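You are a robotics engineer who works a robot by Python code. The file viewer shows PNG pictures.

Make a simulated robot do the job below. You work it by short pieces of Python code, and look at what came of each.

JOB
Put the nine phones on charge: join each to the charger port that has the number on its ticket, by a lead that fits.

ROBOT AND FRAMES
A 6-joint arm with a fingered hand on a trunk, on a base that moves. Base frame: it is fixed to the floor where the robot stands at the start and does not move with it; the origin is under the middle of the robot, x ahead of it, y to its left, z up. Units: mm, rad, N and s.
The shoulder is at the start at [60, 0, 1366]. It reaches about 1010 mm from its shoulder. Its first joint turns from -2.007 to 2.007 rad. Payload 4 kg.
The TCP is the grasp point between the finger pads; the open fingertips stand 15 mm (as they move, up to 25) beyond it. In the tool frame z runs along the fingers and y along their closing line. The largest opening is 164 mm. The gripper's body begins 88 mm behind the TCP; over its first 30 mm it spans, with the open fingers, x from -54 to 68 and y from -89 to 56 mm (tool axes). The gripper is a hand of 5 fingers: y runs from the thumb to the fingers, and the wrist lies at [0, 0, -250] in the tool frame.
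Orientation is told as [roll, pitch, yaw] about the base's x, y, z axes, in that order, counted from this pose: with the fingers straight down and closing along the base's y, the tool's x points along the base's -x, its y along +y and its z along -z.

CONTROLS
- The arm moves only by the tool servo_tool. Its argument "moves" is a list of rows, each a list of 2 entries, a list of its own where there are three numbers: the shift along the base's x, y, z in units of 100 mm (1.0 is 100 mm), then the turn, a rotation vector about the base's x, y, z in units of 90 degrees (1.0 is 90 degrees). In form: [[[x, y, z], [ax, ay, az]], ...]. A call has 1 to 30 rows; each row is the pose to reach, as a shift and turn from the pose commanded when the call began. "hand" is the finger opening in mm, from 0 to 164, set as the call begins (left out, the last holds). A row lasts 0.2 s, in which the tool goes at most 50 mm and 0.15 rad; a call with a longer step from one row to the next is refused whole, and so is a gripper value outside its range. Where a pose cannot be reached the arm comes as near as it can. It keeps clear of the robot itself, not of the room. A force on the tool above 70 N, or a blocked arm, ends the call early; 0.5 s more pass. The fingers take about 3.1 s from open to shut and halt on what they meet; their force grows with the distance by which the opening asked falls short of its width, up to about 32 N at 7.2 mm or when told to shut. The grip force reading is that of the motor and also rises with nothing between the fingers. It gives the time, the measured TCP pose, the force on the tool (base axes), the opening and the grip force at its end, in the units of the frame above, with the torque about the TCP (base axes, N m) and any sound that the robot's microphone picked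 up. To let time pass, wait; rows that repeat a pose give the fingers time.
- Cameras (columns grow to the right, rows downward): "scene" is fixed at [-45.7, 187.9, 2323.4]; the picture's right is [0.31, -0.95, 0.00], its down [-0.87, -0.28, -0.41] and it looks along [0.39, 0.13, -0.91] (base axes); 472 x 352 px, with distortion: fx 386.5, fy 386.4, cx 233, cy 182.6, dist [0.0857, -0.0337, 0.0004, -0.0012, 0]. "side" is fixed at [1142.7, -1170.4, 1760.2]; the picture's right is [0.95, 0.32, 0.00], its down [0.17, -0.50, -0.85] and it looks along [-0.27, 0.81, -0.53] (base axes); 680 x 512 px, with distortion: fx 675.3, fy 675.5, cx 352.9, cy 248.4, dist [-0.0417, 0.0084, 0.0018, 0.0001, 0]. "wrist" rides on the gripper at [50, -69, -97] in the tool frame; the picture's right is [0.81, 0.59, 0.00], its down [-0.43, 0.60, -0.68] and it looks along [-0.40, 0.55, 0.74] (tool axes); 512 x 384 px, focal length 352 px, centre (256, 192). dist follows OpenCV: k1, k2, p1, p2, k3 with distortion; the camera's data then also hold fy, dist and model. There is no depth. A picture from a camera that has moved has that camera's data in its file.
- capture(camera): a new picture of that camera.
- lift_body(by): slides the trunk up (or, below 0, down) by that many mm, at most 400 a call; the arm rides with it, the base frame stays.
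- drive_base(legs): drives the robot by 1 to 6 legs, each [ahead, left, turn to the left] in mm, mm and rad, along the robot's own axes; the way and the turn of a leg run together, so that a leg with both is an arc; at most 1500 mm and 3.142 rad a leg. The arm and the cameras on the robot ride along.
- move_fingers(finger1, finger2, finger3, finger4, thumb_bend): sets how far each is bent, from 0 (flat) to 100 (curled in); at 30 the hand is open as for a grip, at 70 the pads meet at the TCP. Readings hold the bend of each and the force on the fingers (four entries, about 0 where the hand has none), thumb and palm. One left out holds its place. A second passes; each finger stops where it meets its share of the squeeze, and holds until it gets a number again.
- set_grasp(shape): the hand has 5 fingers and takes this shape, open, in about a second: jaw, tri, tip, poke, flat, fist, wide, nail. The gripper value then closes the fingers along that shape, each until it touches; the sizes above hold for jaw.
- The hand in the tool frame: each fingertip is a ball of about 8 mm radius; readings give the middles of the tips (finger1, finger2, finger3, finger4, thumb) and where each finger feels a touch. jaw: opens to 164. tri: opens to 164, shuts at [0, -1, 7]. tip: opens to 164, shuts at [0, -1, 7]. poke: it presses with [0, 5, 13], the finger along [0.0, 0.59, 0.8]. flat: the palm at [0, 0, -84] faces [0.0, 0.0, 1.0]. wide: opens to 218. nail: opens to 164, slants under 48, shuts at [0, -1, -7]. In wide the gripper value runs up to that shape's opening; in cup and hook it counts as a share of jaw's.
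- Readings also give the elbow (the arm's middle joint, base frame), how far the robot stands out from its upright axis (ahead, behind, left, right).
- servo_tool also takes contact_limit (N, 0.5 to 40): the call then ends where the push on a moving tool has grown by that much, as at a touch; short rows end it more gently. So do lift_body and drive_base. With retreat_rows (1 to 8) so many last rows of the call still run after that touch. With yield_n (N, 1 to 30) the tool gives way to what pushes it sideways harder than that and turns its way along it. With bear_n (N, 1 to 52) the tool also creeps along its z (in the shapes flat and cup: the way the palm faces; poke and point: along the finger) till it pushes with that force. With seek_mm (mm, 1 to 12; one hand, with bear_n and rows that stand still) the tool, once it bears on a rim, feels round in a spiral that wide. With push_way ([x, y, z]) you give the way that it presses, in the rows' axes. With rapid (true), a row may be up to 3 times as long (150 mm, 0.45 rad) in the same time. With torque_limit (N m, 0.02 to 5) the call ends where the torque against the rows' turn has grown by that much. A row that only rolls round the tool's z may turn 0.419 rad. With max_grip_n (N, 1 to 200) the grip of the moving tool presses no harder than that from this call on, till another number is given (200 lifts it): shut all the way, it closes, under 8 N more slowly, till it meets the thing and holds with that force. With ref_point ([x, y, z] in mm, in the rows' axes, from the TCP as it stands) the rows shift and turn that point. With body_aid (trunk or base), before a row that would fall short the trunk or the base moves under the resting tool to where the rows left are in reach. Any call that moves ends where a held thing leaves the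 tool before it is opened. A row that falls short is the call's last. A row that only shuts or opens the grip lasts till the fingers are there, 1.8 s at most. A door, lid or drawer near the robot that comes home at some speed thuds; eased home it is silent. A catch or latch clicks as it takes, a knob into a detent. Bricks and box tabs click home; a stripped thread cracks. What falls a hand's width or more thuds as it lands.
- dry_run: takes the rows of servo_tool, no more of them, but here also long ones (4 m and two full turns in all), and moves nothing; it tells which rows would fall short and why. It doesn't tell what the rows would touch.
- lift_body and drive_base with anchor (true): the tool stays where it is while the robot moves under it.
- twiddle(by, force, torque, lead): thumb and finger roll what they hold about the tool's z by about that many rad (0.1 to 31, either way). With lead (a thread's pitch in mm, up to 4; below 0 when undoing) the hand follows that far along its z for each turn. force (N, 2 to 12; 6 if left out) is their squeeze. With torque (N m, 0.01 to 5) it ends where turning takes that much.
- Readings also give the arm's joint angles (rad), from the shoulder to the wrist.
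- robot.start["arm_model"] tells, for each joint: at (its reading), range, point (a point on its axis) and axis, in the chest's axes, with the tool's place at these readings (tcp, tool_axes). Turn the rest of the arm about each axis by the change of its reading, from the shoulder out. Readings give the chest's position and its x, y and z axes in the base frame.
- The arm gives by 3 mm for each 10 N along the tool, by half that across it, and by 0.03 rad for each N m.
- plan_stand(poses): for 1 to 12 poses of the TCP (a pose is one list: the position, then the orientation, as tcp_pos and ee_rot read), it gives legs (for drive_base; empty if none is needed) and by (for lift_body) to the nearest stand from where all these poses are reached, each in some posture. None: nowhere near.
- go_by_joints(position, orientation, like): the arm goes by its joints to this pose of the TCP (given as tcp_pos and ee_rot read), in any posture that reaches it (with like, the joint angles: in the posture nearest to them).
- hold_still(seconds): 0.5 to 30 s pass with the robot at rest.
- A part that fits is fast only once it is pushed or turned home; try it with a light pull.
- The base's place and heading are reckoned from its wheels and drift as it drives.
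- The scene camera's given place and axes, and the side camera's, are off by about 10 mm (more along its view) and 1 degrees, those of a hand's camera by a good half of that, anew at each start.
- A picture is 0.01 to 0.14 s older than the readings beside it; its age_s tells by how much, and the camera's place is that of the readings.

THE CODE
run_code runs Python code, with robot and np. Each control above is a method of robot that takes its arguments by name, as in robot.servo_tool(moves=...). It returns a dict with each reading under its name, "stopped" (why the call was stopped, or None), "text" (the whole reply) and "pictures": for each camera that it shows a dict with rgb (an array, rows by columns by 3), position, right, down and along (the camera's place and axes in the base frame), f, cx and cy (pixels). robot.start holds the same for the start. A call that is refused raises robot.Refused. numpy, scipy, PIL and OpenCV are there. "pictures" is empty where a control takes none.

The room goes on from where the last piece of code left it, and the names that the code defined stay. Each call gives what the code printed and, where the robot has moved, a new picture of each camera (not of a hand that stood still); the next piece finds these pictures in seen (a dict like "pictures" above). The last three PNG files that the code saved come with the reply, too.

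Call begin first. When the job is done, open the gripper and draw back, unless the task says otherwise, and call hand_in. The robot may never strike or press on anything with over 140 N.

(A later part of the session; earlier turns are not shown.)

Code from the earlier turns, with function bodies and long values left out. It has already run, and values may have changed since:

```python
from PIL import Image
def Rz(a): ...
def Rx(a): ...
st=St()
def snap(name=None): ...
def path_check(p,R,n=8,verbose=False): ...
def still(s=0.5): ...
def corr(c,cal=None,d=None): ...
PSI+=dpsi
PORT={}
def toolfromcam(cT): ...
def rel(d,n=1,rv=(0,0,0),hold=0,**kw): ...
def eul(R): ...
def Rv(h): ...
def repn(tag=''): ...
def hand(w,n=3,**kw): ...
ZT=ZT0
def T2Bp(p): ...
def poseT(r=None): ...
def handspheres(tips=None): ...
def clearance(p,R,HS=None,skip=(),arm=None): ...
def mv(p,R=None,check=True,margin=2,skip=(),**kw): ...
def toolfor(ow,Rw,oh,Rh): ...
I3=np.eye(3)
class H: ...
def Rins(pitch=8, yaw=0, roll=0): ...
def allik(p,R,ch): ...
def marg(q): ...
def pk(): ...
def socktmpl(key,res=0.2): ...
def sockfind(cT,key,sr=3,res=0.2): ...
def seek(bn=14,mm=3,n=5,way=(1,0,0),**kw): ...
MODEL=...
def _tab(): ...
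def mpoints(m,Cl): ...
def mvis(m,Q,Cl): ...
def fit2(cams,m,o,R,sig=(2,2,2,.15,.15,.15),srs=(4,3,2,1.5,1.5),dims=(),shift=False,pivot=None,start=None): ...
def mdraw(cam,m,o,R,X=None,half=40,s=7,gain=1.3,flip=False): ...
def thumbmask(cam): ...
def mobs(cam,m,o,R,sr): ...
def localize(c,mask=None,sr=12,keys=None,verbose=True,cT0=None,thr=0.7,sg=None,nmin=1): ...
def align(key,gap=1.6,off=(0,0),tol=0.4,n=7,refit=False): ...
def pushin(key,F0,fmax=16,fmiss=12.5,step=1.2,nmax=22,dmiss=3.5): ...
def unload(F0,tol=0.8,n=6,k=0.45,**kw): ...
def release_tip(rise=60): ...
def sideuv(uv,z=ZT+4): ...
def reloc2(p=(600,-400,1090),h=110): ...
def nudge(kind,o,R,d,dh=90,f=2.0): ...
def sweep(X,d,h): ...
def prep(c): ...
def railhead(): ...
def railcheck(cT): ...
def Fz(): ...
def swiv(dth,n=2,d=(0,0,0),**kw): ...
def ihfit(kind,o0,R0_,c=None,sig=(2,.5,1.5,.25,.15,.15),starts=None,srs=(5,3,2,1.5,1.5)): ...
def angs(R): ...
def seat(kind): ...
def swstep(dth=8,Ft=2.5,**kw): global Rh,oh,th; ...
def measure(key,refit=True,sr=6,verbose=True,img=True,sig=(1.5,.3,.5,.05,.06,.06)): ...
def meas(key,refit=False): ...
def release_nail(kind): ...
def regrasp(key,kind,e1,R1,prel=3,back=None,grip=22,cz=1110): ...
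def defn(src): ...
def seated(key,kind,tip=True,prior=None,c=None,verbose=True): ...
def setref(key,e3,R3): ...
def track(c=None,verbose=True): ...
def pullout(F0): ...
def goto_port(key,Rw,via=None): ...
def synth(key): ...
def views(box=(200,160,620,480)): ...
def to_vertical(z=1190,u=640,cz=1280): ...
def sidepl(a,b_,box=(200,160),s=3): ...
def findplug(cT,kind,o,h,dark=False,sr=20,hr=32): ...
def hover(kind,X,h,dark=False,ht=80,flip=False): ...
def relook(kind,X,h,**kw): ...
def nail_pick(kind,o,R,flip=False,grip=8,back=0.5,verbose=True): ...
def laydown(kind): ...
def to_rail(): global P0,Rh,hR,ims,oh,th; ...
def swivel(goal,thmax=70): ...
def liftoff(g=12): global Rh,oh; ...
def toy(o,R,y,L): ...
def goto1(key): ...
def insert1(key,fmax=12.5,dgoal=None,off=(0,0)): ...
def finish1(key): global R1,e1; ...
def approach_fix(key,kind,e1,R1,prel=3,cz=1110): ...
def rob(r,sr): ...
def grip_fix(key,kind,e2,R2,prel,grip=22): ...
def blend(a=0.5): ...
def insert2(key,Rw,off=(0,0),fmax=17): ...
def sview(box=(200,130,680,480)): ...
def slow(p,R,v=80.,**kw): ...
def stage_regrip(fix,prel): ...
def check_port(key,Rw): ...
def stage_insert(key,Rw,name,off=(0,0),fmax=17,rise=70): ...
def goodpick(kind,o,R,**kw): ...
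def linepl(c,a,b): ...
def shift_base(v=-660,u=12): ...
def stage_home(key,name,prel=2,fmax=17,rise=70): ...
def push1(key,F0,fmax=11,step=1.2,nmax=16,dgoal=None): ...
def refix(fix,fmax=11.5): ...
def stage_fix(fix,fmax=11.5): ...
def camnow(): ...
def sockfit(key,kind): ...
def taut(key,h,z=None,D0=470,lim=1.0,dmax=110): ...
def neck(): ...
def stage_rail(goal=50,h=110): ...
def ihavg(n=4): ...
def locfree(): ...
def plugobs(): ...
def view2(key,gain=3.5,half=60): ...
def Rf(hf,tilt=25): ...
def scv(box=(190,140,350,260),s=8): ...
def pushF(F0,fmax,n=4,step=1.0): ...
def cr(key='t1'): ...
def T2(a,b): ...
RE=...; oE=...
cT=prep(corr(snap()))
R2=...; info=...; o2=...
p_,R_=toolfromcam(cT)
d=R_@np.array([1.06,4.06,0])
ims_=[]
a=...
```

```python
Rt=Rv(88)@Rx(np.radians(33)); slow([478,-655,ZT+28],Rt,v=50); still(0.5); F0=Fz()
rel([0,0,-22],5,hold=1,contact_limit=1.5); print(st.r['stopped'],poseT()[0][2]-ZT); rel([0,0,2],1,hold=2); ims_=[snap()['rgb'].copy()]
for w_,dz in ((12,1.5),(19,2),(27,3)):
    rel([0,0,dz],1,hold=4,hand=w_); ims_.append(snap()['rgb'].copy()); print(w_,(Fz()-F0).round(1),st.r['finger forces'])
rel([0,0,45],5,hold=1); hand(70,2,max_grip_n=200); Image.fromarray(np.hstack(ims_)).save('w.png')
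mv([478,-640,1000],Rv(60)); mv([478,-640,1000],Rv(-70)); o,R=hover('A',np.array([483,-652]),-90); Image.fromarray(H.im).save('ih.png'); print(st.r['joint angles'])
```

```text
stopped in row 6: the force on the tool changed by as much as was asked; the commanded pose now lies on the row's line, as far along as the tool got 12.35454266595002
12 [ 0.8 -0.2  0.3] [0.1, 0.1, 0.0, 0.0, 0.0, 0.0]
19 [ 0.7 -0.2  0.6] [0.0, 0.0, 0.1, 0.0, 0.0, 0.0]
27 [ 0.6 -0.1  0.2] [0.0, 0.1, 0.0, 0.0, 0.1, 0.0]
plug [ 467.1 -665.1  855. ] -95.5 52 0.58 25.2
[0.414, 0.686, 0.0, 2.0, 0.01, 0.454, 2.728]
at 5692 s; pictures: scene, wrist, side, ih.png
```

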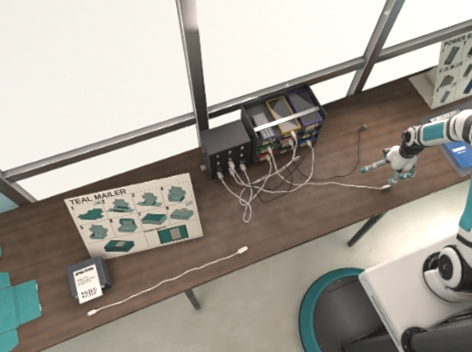

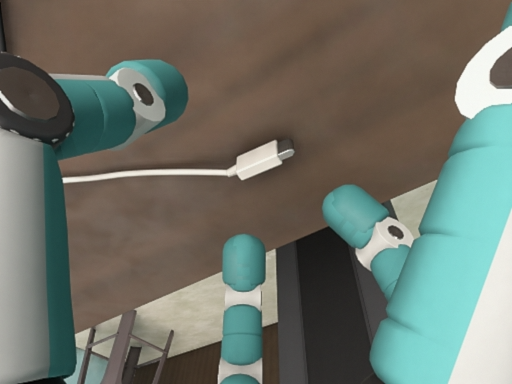

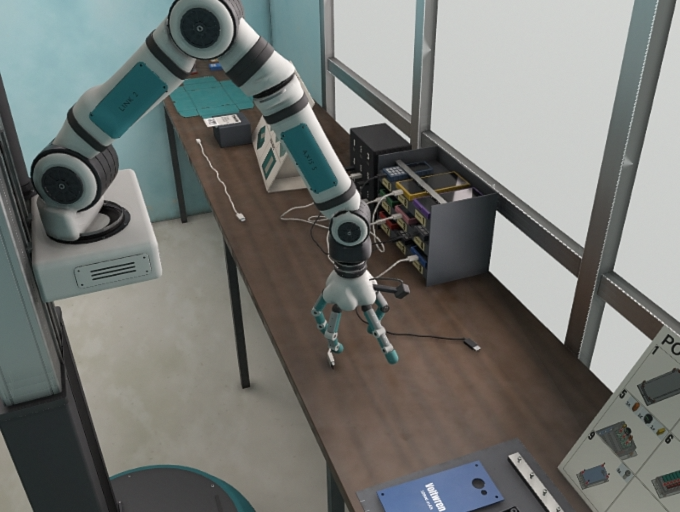

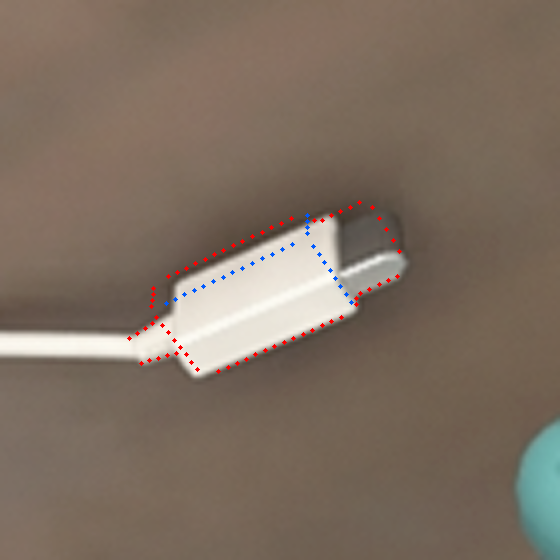

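```python
defn('''
def fitE(cT,o,h,spread=3):
    oE,RE,_,info=max((fit2([prep(cT)],MODEL['E'],np.r_[o[:2],ZT+8.1]+np.array([a,b,0]),Rz(np.radians(h)),sig=(4,4,.1,.03,.02,.15),srs=(4,3,2,1.5)) for a in (-spread,0,spread) for b in (-spread,0,spread)),key=lambda r:r[3]['score']); print('  E',oE.round(1),eul(RE).round(1),info['score'])
    H.im=mdraw(cT,MODEL['E'],oE,RE,half=60,s=5,gain=1); return oE,RE
''')
oE,RE=fitE(H.cT,o,-95); Image.fromarray(H.im).save('ih.png')
hE=eul(RE)[2]; Rt=Rv(hE); cc_=oE-15*RE[:,0]
hand(34,6); th_=np.array(st.r['fingertips'][4]); print(st.r['fingertips'])
side=-Rt[:,1]; ball=cc_+side*(3.75+8+4); ball[2]=ZT+15; pt=ball-Rt@th_
mv(pt+[0,0,30],Rt); still(0.5); cT=corr(snap()); o2,R2=fitE(cT,oE,hE,2); Image.fromarray(H.im).save('ih2.png'); p_,R_=toolfromcam(cT)
pt=pt+(o2-15*R2[:,0]-cc_)*[1,1,0]; print(pt-p_)
```

```text
E [ 468.5 -668.1  859.3] [  1.8   0.5 -97.2] 60.7
[[113.6, -36.4, -10.5], [14.0, 19.4, -7.5], [-15.2, 20.8, -6.6], [-113.6, -37.2, -11.0], [0.6, -24.7, -7.8]]
  E [ 468.4 -670.1  859.2] [  2.1   0.7 -97.3] 39.8
[ -2.02  -1.32 -28.96]
at 5695 s; pictures: scene, wrist, side, ih.png, ih2.png
```

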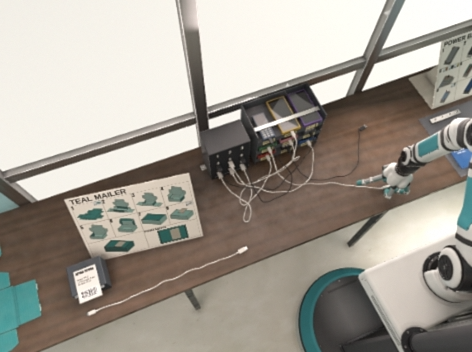

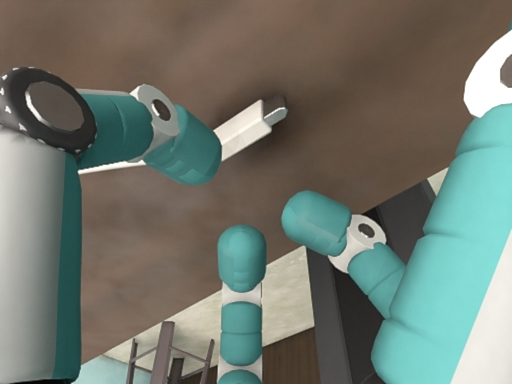

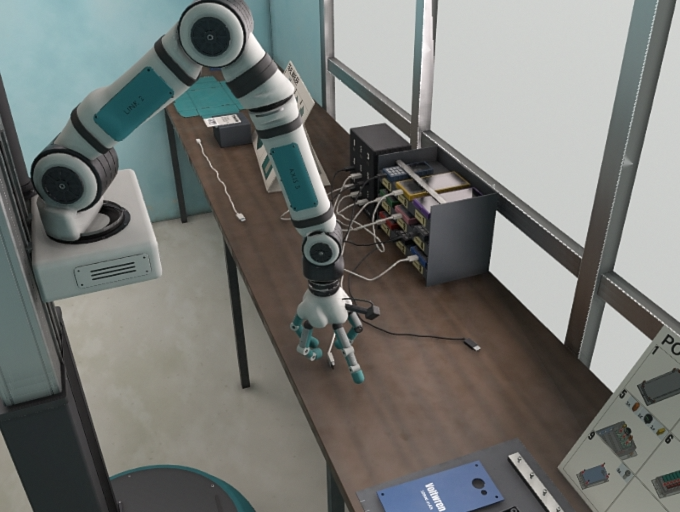

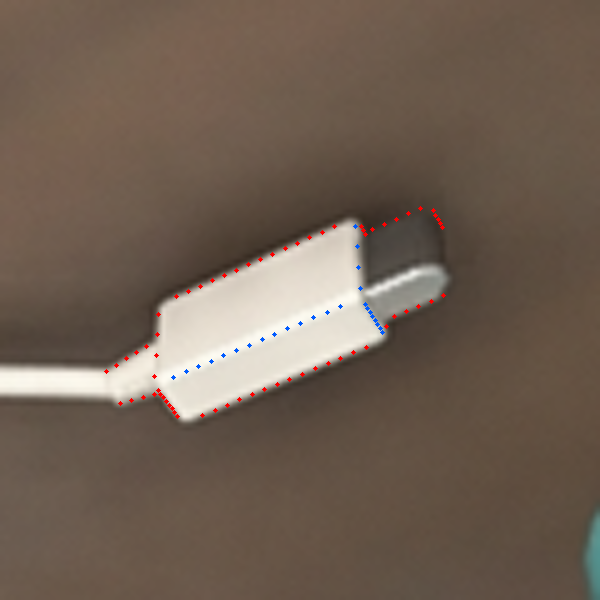

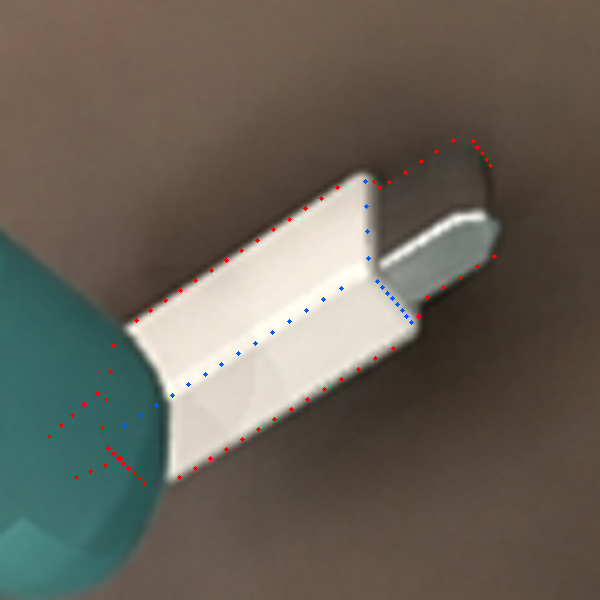

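```python
rel(pt-p_,4,hold=2,contact_limit=2); print(st.r['stopped']); ims_=[snap()['rgb'].copy()]
rel(-side*12,4,hold=2,contact_limit=2.5); ims_.append(snap()['rgb'].copy())
rel(-side*10+[0,0,0.5],4,hold=2,contact_limit=2.5); print(st.r['stopped']); ims_.append(snap()['rgb'].copy())
rel([0,0,40],4,hold=2); ims_.append(snap()['rgb'].copy()); Image.fromarray(np.hstack(ims_)).save('w.png')
hand(70,2); o,R=hover('A',(cc_-side*13)[:2],hE); Image.fromarray(H.im).save('ih.png')
```

```text
None
None
plug [ 455.4 -665.3  855.1] -99.1 93 0.37 59.2
at 5707 s; pictures: scene, wrist, side, ih.png
```

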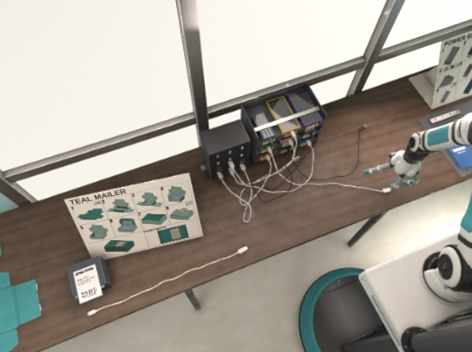

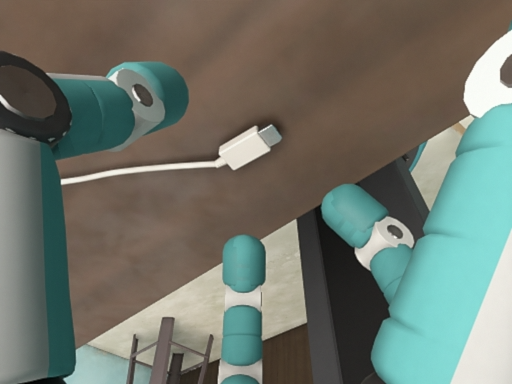

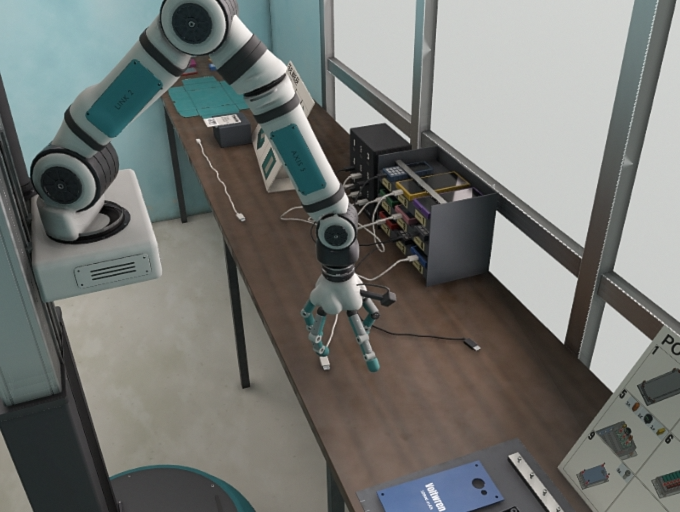

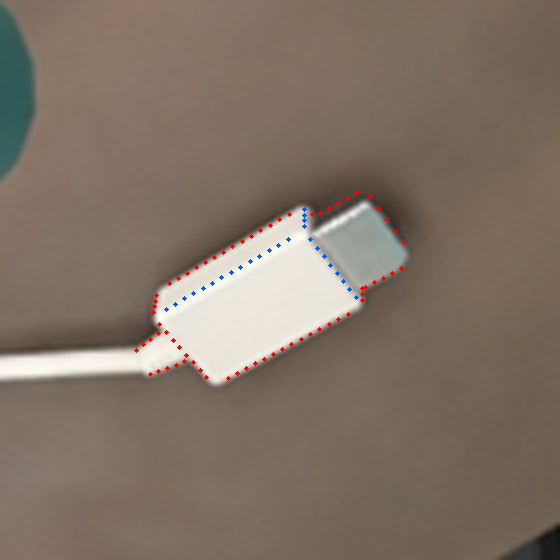

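```python
ok=goodpick('A',o,R,back=1.0); print(ok)
if ok:
    slow([490,-590,950],Rv(-85),v=60); slow([560,-480,1040],Rv(-25),v=60); print(Fz()); slow([610,-380,1095],Rv(30),v=60); print(Fz()); cc=reloc2((610,-320,1100),66); repn(''); sc=sview()
```

```text
picked p [ 458.6  -650.44  876.35] w 16.3 gf 7.9 ff [0.0, 3.6, 2.9, 0.0, 6.4, 0.0] F [-0.15  0.05 -0.14] tips [9.2, 13.5, -8.3] [-9.1, 12.9, -7.9] [0.2, -15.2, -8.0] [[8.9, 6.0, -4.1], [-8.7, 6.4, -6.1], [1.8, -10.4, -6.7]] 
  in hand [15.4 -0.8 -3.7] th 2 yaw 0 roll 4 29.5
True
[ 0.61  0.28 -0.4 ]
[ 0.37 -0.81 -0.9 ]
localize: too few 0
 p [ 608.66 -320.48 1100.45] w 15.7 gf 8.4 ff [0.1, 4.3, 3.5, 0.0, 7.8, 0.1] F [ 0.21 -0.09  0.07] tips [9.2, 13.5, -8.3] [-9.1, 12.2, -7.9] [0.2, -15.2, -8.0] [[9.2, 6.6, -3.2], [-8.9, 6.5, -6.4], [1.5, -9.7, -5.9]]
at 5729 s; pictures: scene, wrist, side, ih.png, side.png
```

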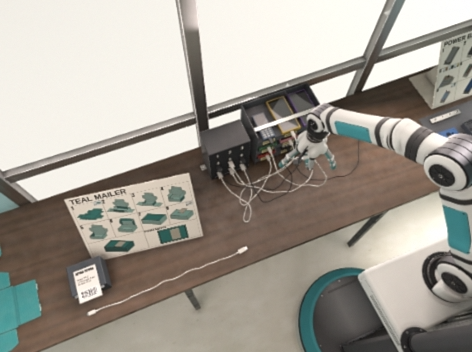

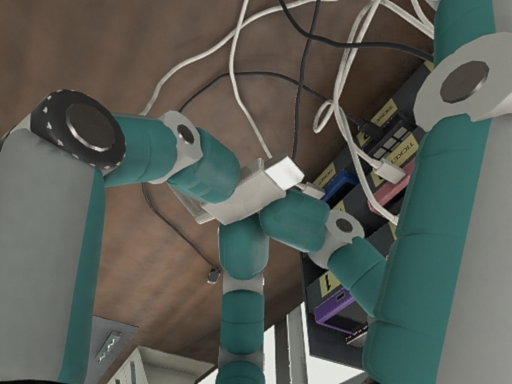

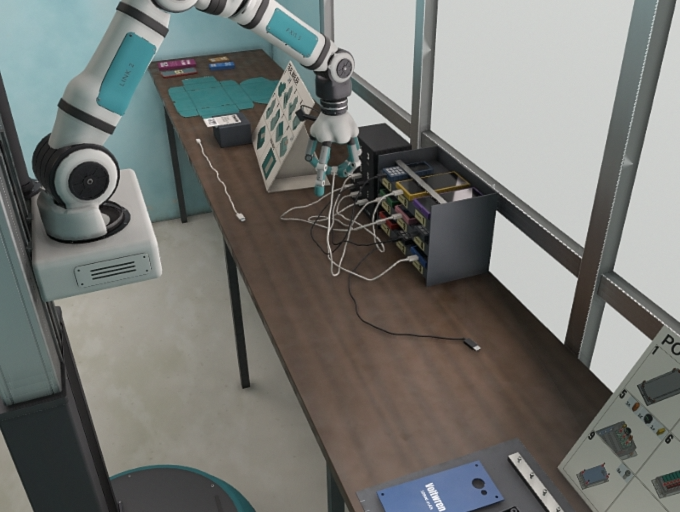

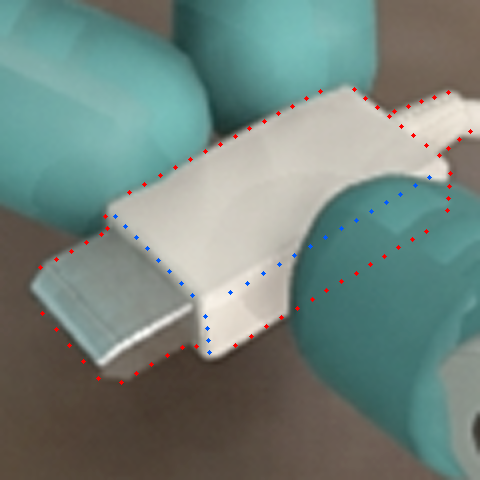

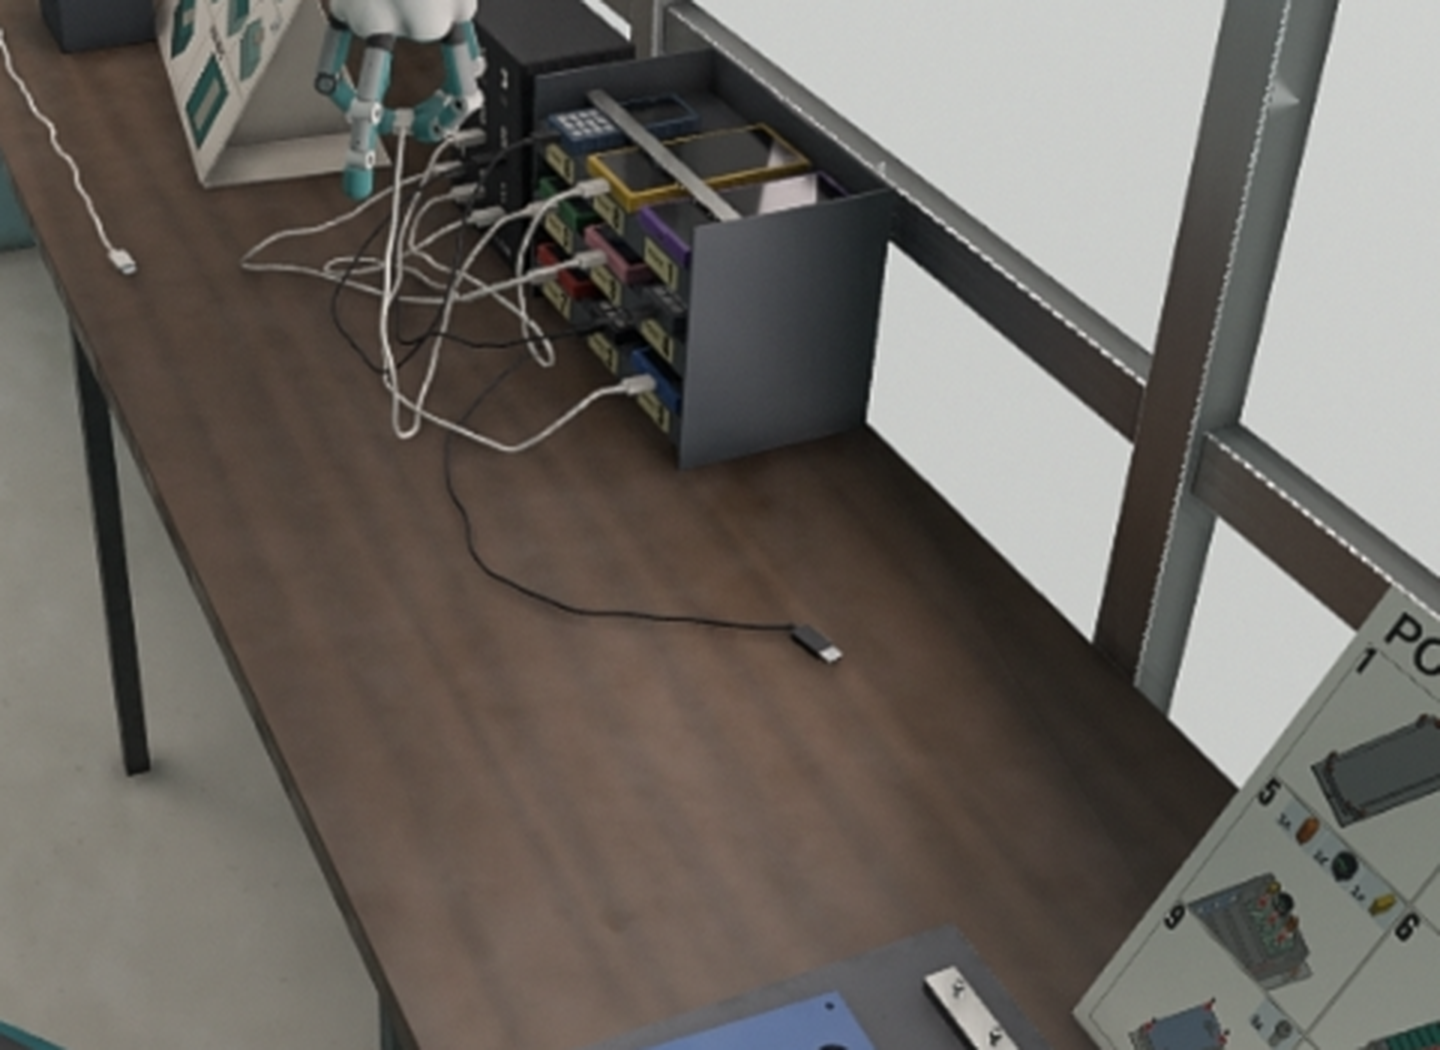

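```python
mv([640,-420,1105],Rv(10)); to_rail(); swivel(56); liftoff(); ihbest(10); sc=sview()
```

```text
over rail [15.8 -1.2 -4.3] th 0 yaw 2 roll 4 30.8
seated p [ 782.46 -489.93 1064.35] w 16.9 gf 3.5 ff [0.1, 2.8, 2.1, 0.0, 5.2, 0.0] F [ 0.02 -0.2   4.84] tips [9.2, 13.5, -8.3] [-7.8, 12.2, -7.5] [0.4, -14.7, -8.2] [[8.9, 6.4, -8.2], [-8.0, 7.4, -7.7], [-0.2, -9.3, -8.7]] 
   [16.6 -1.  -6.3] th 2 yaw 1 roll 1 26.9
8 | th 11 yaw 1 roll 0 cen [ 1.7 -0.3 -5.9] sc 27.1 w 16.2 ff [0.1, 2.5, 2.3, 0.1, 4.7] F [0.5 0.1 3.2] b 20.0
16 | th 12 yaw 0 roll -2 cen [ 1.3 -0.1 -6.4] sc 31.7 w 17.4 ff [0.1, 2.6, 2.5, 0.1, 4.3] F [0.5 0.1 1.7] b 20.0
24 | th 18 yaw 1 roll -2 cen [ 1.7 -0.3 -7.2] sc 34.4 w 16.2 ff [0.1, 2.9, 2.5, 0.0, 4.0] F [ 0.3 -0.7  2.3] b 20.0
32 | th 24 yaw -1 roll -6 cen [ 2.1 -0.8 -7.3] sc 40.2 w 15.9 ff [0.1, 2.4, 2.8, 0.0, 4.0] F [-0.1 -0.5  2. ] b 20.0
40 | th 34 yaw 3 roll -14 cen [ 2.5  0.2 -8. ] sc 43.4 w 15.5 ff [0.1, 2.4, 0.7, 0.1, 2.3] F [0.2 0.1 0.1] b 17.0
48 | th 41 yaw 5 roll -16 cen [ 3.1  0.2 -8.7] sc 49.0 w 15.3 ff [0.0, 2.8, 0.3, 0.0, 2.6] F [0.1 0.3 0.2] b 13.0
56 | th 49 yaw 5 roll -17 cen [ 3.6  0.3 -9.3] sc 44.8 w 15.2 ff [0.0, 3.0, 0.0, 0.0, 2.5] F [ 0.  -0.1  0.3] b 11.0
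64 | th 56 yaw 5 roll -17 cen [ 4.5 -0.1 -9.9] sc 48.7 w 14.6 ff [0.0, 3.3, 0.0, 0.0, 2.5] F [0.2 0.5 0.9] b 11.0
70 | th 63 yaw 4 roll -20 cen [  5.2  -0.4 -10. ] sc 48.2 w 14.8 ff [0.1, 3.7, 0.0, 0.1, 2.5] F [0.1 0.4 1. ] b 11.0
off p [ 739.3  -489.42 1080.75] w 12.5 gf 8.9 ff [0.0, 8.1, 1.0, 0.0, 7.4, 0.0] F [0.13 0.01 0.03] tips [8.2, 13.5, -8.3] [-6.1, 8.0, -10.0] [-0.3, -13.8, -7.5] [[6.3, 7.9, -7.1], [1.1, 7.1, -13.3], [2.7, -8.3, -6.3]] 
   [12.3 -0.7  1.8] th 57 yaw 5 roll -18 43.6
   47.0 [12.3 -0.5  2. ] th 56 yaw 6 roll -18 [[-11.7, -7.0, -2.2], [-11.4, 9.5, -0.4]]
   46.7 [12.3 -0.5  2. ] th 56 yaw 6 roll -18 [[-11.7, -7.0, -2.2], [-11.4, 9.5, -0.4]]
   46.6 [12.3 -0.5  2. ] th 56 yaw 6 roll -18 [[-11.7, -7.0, -2.2], [-11.4, 9.5, -0.4]]
   46.6 [12.2 -0.5  2. ] th 57 yaw 5 roll -18 [[-11.7, -7.0, -2.3], [-11.4, 9.5, -0.4]]
   46.5 [12.3 -0.5  2. ] th 56 yaw 6 roll -18 [[-11.7, -7.0, -2.2], [-11.4, 9.5, -0.4]]
at 5758 s; pictures: scene, wrist, side, ih.png, ih2.png, side.png
```

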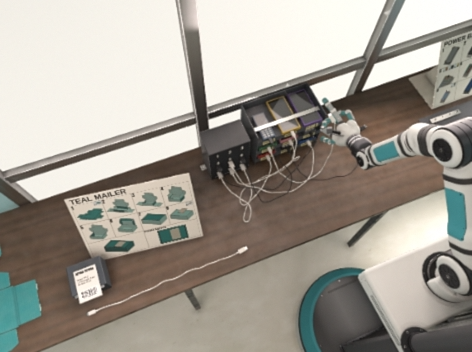

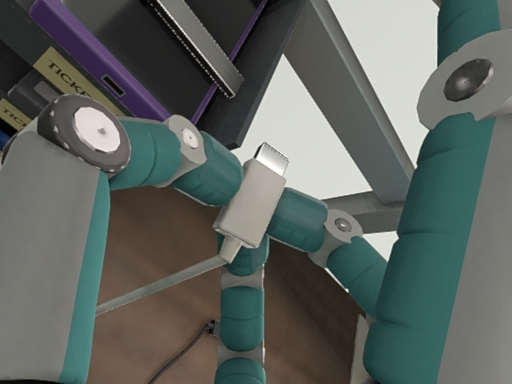

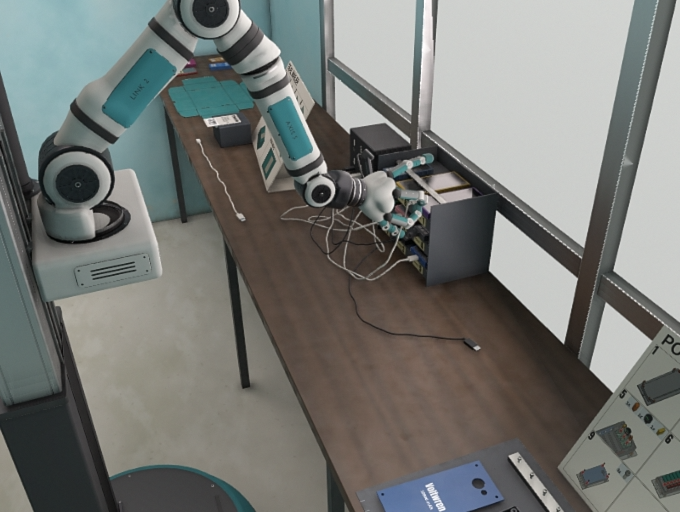

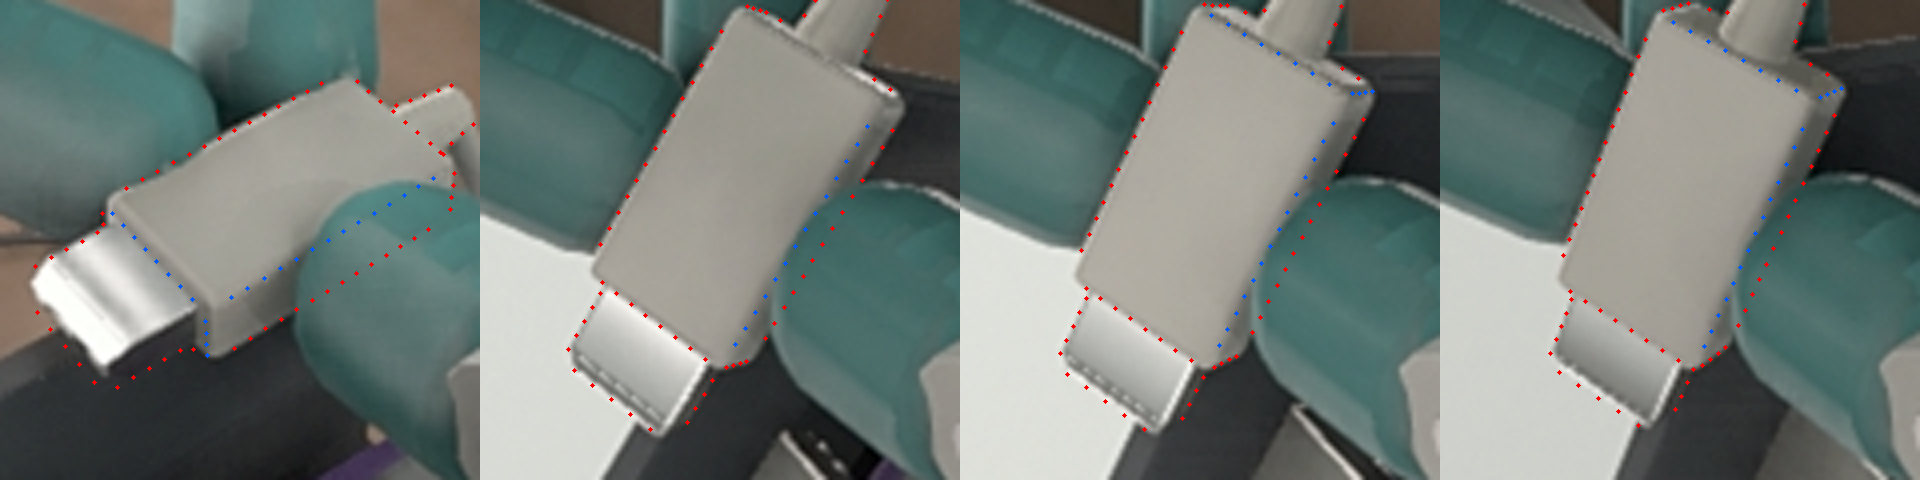

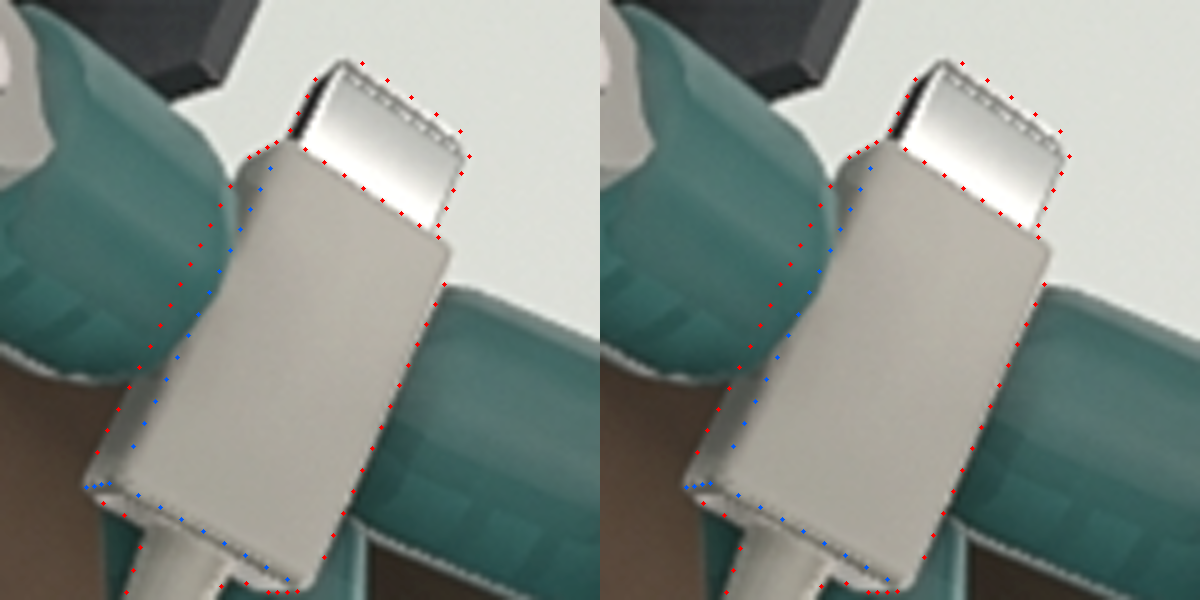

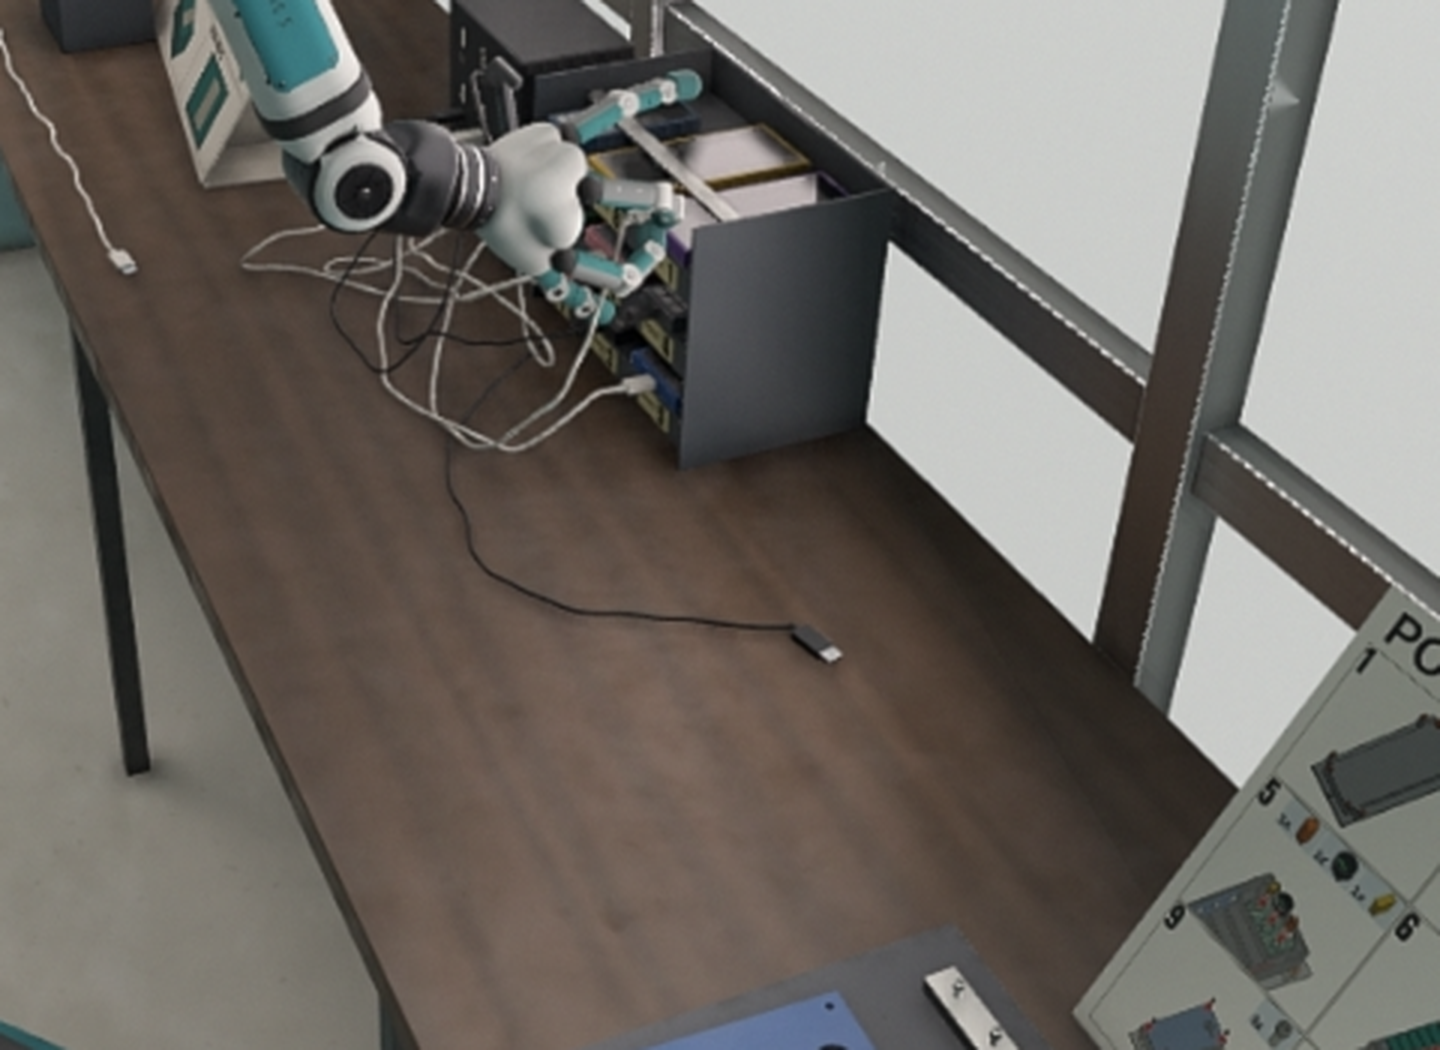

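```python
HS=handspheres(); S_,nm=HS
def near(key,nb,dep=5,Rw_=I3):
    p,R=toolfor(PORT[key]-[9-dep,0,0],Rw_,H.o,H.R); P=p+S_[:,:3]@R.T; c0=PORT[nb]
    lo,hi=c0+[-28,-8.1,-3.8],c0+[0,8.1,3.8]; d=np.linalg.norm(np.maximum(np.maximum(lo-P,P-hi),0),axis=1)-S_[:,3]
    lo,hi=c0+[-45,-3,-4],c0+[-28,3,3]; d2=np.linalg.norm(np.maximum(np.maximum(lo-P,P-hi),0),axis=1)-S_[:,3]
    print(key,nb,'body',d.min().round(1),nm[d.argmin()],(P[d.argmin()]-c0).round(0),'boot',d2.min().round(1),nm[d2.argmin()],(P[d2.argmin()]-c0).round(0),clearance(p,R))
near('p1','p2'); near('p3','p2'); near('p2','p3'); near('p2','p1')
```

```text
p1 p2 body -0.6 finger2.1 [-18.  16.   9.] boot 4.4 finger2.1 [-22.  10.  13.] (7.5, 'charger', 'finger2.2')
p3 p2 body 1.0 thumb_bend.1 [-23. -15.  12.] boot 6.1 thumb_bend.1 [-23. -15.  12.] (7.5, 'charger', 'finger2.2')
p2 p3 body -0.6 finger2.1 [-18.  16.   9.] boot 4.4 finger2.1 [-22.  10.  13.] (7.5, 'charger', 'finger2.2')
p2 p1 body 1.0 thumb_bend.1 [-23. -15.  12.] boot 6.1 thumb_bend.1 [-23. -15.  12.] (7.5, 'charger', 'finger2.2')
at 5758 s; pictures: none, as the robot has not moved
```

```python
defn('''
def goto3(key,Rt_=None,zc=1105):
    Rt_=I3 if Rt_ is None else Rt_
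    l=MODEL[H.kind]['l']; p,R=toolfor(PORT[key]-[l+20,0,0],Rt_,H.o,H.R); p0=poseT()[0]
    print('  clear',clearance(*toolfor(PORT[key]-[3,0,0],Rt_,H.o,H.R)))
    mv([695,p0[1],zc],poseT()[1]); slow([690,p0[1]+np.clip(p[1]-p0[1],-120,120),zc],R,v=90); slow([690,p[1],zc-10],R,v=90); print('  F',Fz().round(1))
    mv(p+[-22,0,20],R,contact_limit=4); mv(p+[0,0,4],R,contact_limit=4); still(0.7); H.d=None; measure(key,refit=False,sr=8)
''')
H.sav=(H.o.copy(),H.R.copy())
goto3('p3'); ihbest(10); raycorr(1.0); measure('p3',refit=False,sr=4,img=False); view2('p3',1.5); repn(''); sc=sview()
```

```text
clear (6.5, 'charger', 'finger2.2')
  F [0.1 0.1 0.2]
  loc ['p2', 'p3', 'pd3', 'pd5', 'pd6', 'pd7'] rms 0.19 d [ 0.63 -0.43 -0.69] [-0.07  0.02 -0.02]
  tip-socket [-18.41   0.73   3.24] eul [-0.08  0.18 -0.2 ]
   39.5 [12.1 -0.1  1.8] th 58 yaw 4 roll -16 [[-11.2, -6.7, -2.3], [-12.4, 9.3, -0.9]]
   39.5 [12.3 -0.3  1.7] th 57 yaw 5 roll -15 [[-11.4, -6.7, -2.3], [-12.4, 9.3, -1.0]]
   39.4 [12.2 -0.2  1.7] th 57 yaw 4 roll -15 [[-11.3, -6.7, -2.3], [-12.4, 9.3, -1.0]]
   39.3 [12.3 -0.3  1.7] th 57 yaw 5 roll -15 [[-11.4, -6.7, -2.3], [-12.4, 9.3, -1.0]]
   38.9 [12.3 -0.2  1.7] th 57 yaw 5 roll -15 [[-11.3, -6.7, -2.2], [-12.4, 9.3, -1.0]]
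  raycorr 1.21 -0.61 [12.3 -0.4  1.4]
  loc ['p2', 'p3', 'pd3', 'pd5', 'pd6', 'pd7'] rms 0.19 d [ 0.01  0.01 -0.04] [-0.08  0.02 -0.01]
  tip-socket [-18.94   0.4    3.28] eul [ 2.25  2.31 -1.34]
 p [ 733.   -131.79 1011.25] w 12.3 gf 10.7 ff [0.1, 8.7, 1.5, 0.1, 8.5, 0.1] F [ 0.04  0.11 -0.42] tips [8.2, 13.5, -8.3] [-6.3, 7.9, -11.0] [-0.3, -13.8, -7.5] [[6.9, 8.1, -7.2], [0.1, 7.2, -12.9], [2.2, -7.7, -7.1]]
at 5772 s; pictures: scene, wrist, side, ih2.png, ih.png, side.png
```

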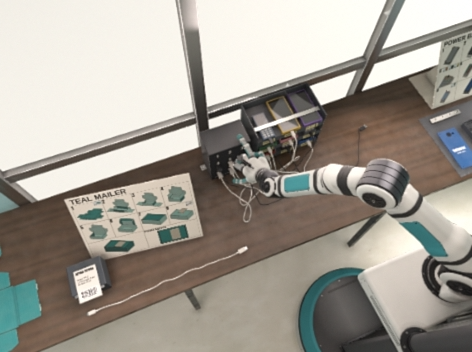

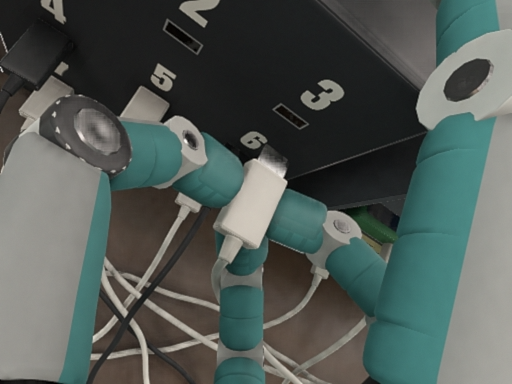

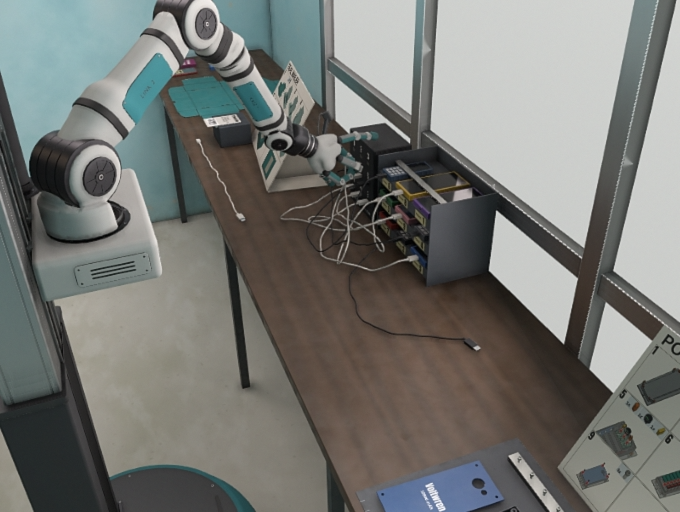

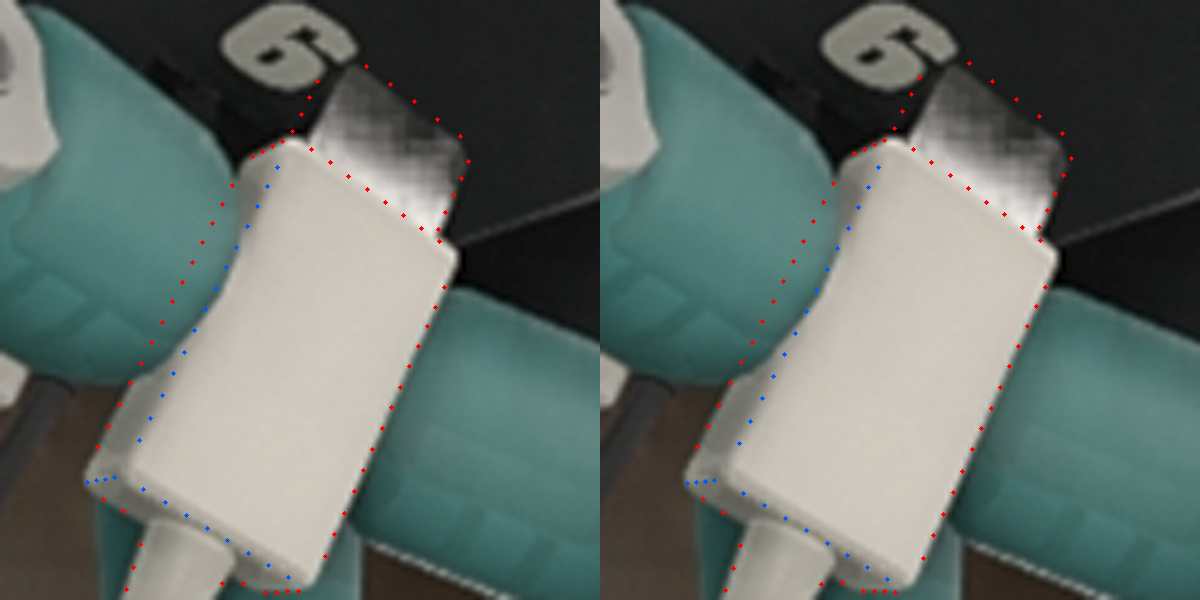

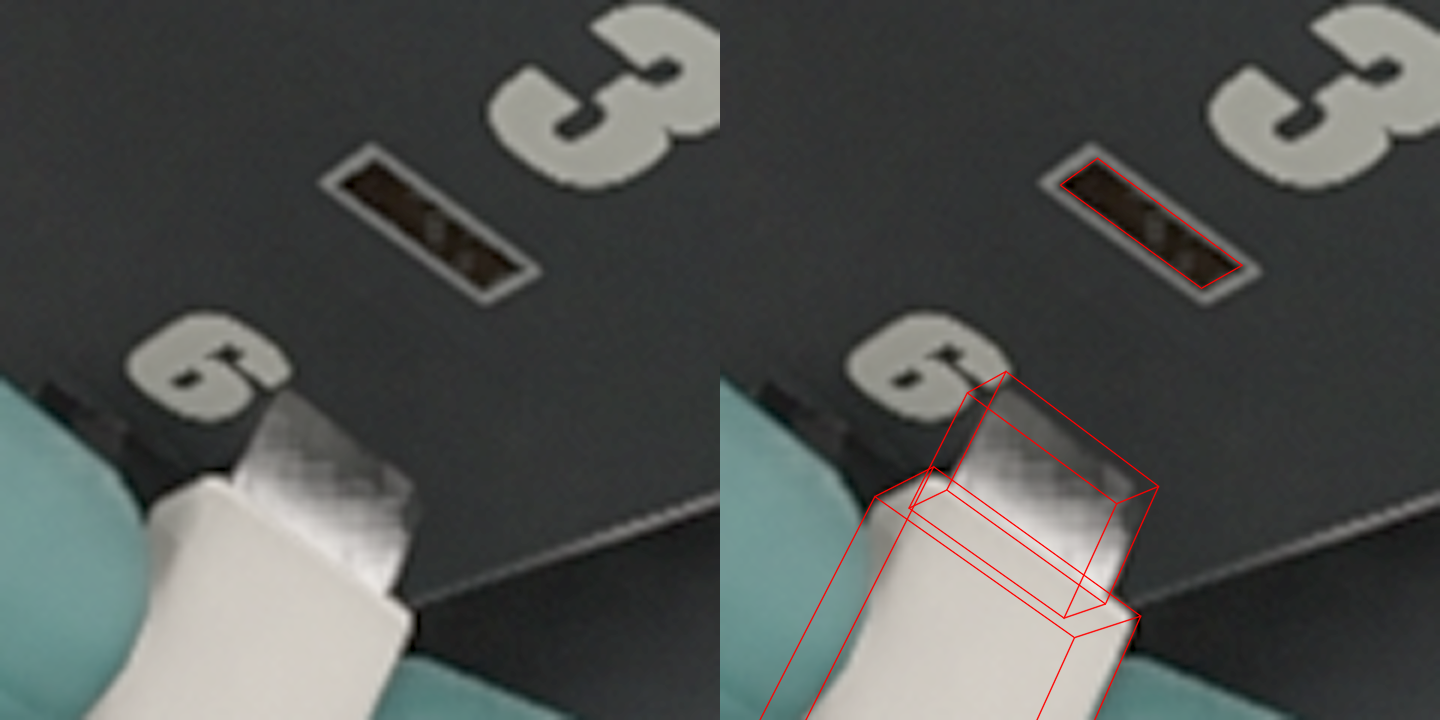

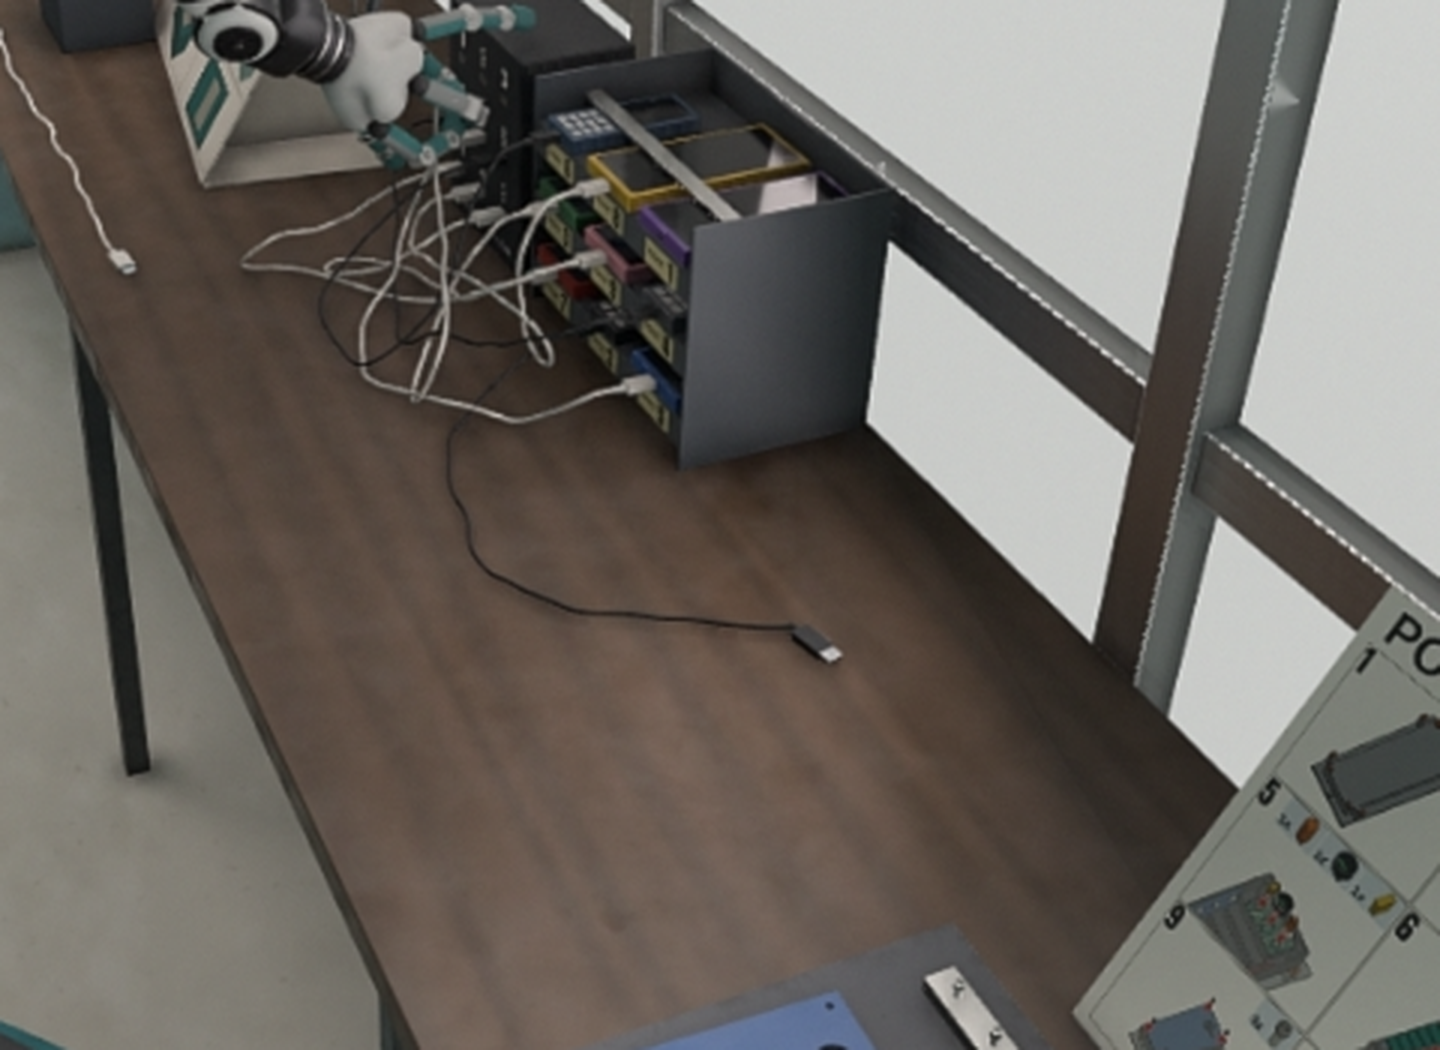

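```python
H.bias=np.array([0.5,-0.3,-0.5]); line2('p3'); a=np.array(Image.open('ih.png')); Image.fromarray(a).save('ih2.png'); measure('p3',refit=False,sr=4,img=False,verbose=False)
e,F=push4('p3',H.F0,fmax=5,gain=2.0); repn('')
```

```text
loc ['p2', 'p3', 'pd3', 'pd5', 'pd7'] rms 0.24 d [-1.12  1.43 -1.06] [-0.05 -0.01 -0.03]
  tip-socket [-6.47  0.58  0.38] eul [ 0.33  0.25 -0.07]
   align [[-4.2, 0.2, 0.7], [-1.0, -0.8, -1.9], [-1.9, 0.2, 0.9], [-2.5, -0.2, 0.5], [-2.7, 0.4, -0.0]]
 p [ 750.05 -134.18 1006.05] w 12.3 gf 10.8 ff [0.1, 8.8, 1.5, 0.0, 8.5, 0.0] F [-0.17  0.1   0.12] tips [8.2, 13.5, -8.3] [-6.3, 7.9, -11.0] [-0.3, -13.8, -7.5] [[6.0, 6.9, -6.8], [0.4, 6.4, -12.7], [2.5, -8.0, -7.0]] 
   push -1.8,0.4,-0.8|-0.2,-0.1,-0.4  -1.1,-0.4,-0.7|0.5,-0.3,-0.3  -0.6,-0.1,-0.7|0.5,0.0,-0.7  -0.8,0.1,1.0|0.4,-0.2,-0.4  -0.0,-0.9,-0.2|0.1,0.2,-0.2  -0.6,1.0,0.7|0.1,-0.5,0.4  -0.4,0.5,0.4|-0.2,0.2,0.5  1.1,0.1,-0.6|-1.4,0.7,0.2  2.0,0.2,-0.7|-2.3,0.3,0.4  2.5,0.3,-0.3|-2.9,0.4,-0.0  2.6,0.5,-0.2|-4.0,0.3,-0.1  2.6,0.5,-0.2|-3.8,0.4,0.4  3.2,0.5,-0.0|-4.7,1.3,-0.5  3.8,1.0,-0.0|-5.3,0.6,-0.1
 p [ 757.08 -132.77 1006.45] w 12.6 gf 11.8 ff [0.0, 10.0, 2.4, 0.0, 10.6, 0.1] F [-5.46  0.74 -0.03] tips [5.8, 13.8, -8.0] [-5.8, 7.2, -11.6] [0.2, -13.1, -9.3] [[4.6, 9.4, -8.2], [-0.6, 6.3, -13.8], [2.3, -7.0, -6.8]]
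at 5792 s; pictures: scene, wrist, side, ih2.png, ih.png
```

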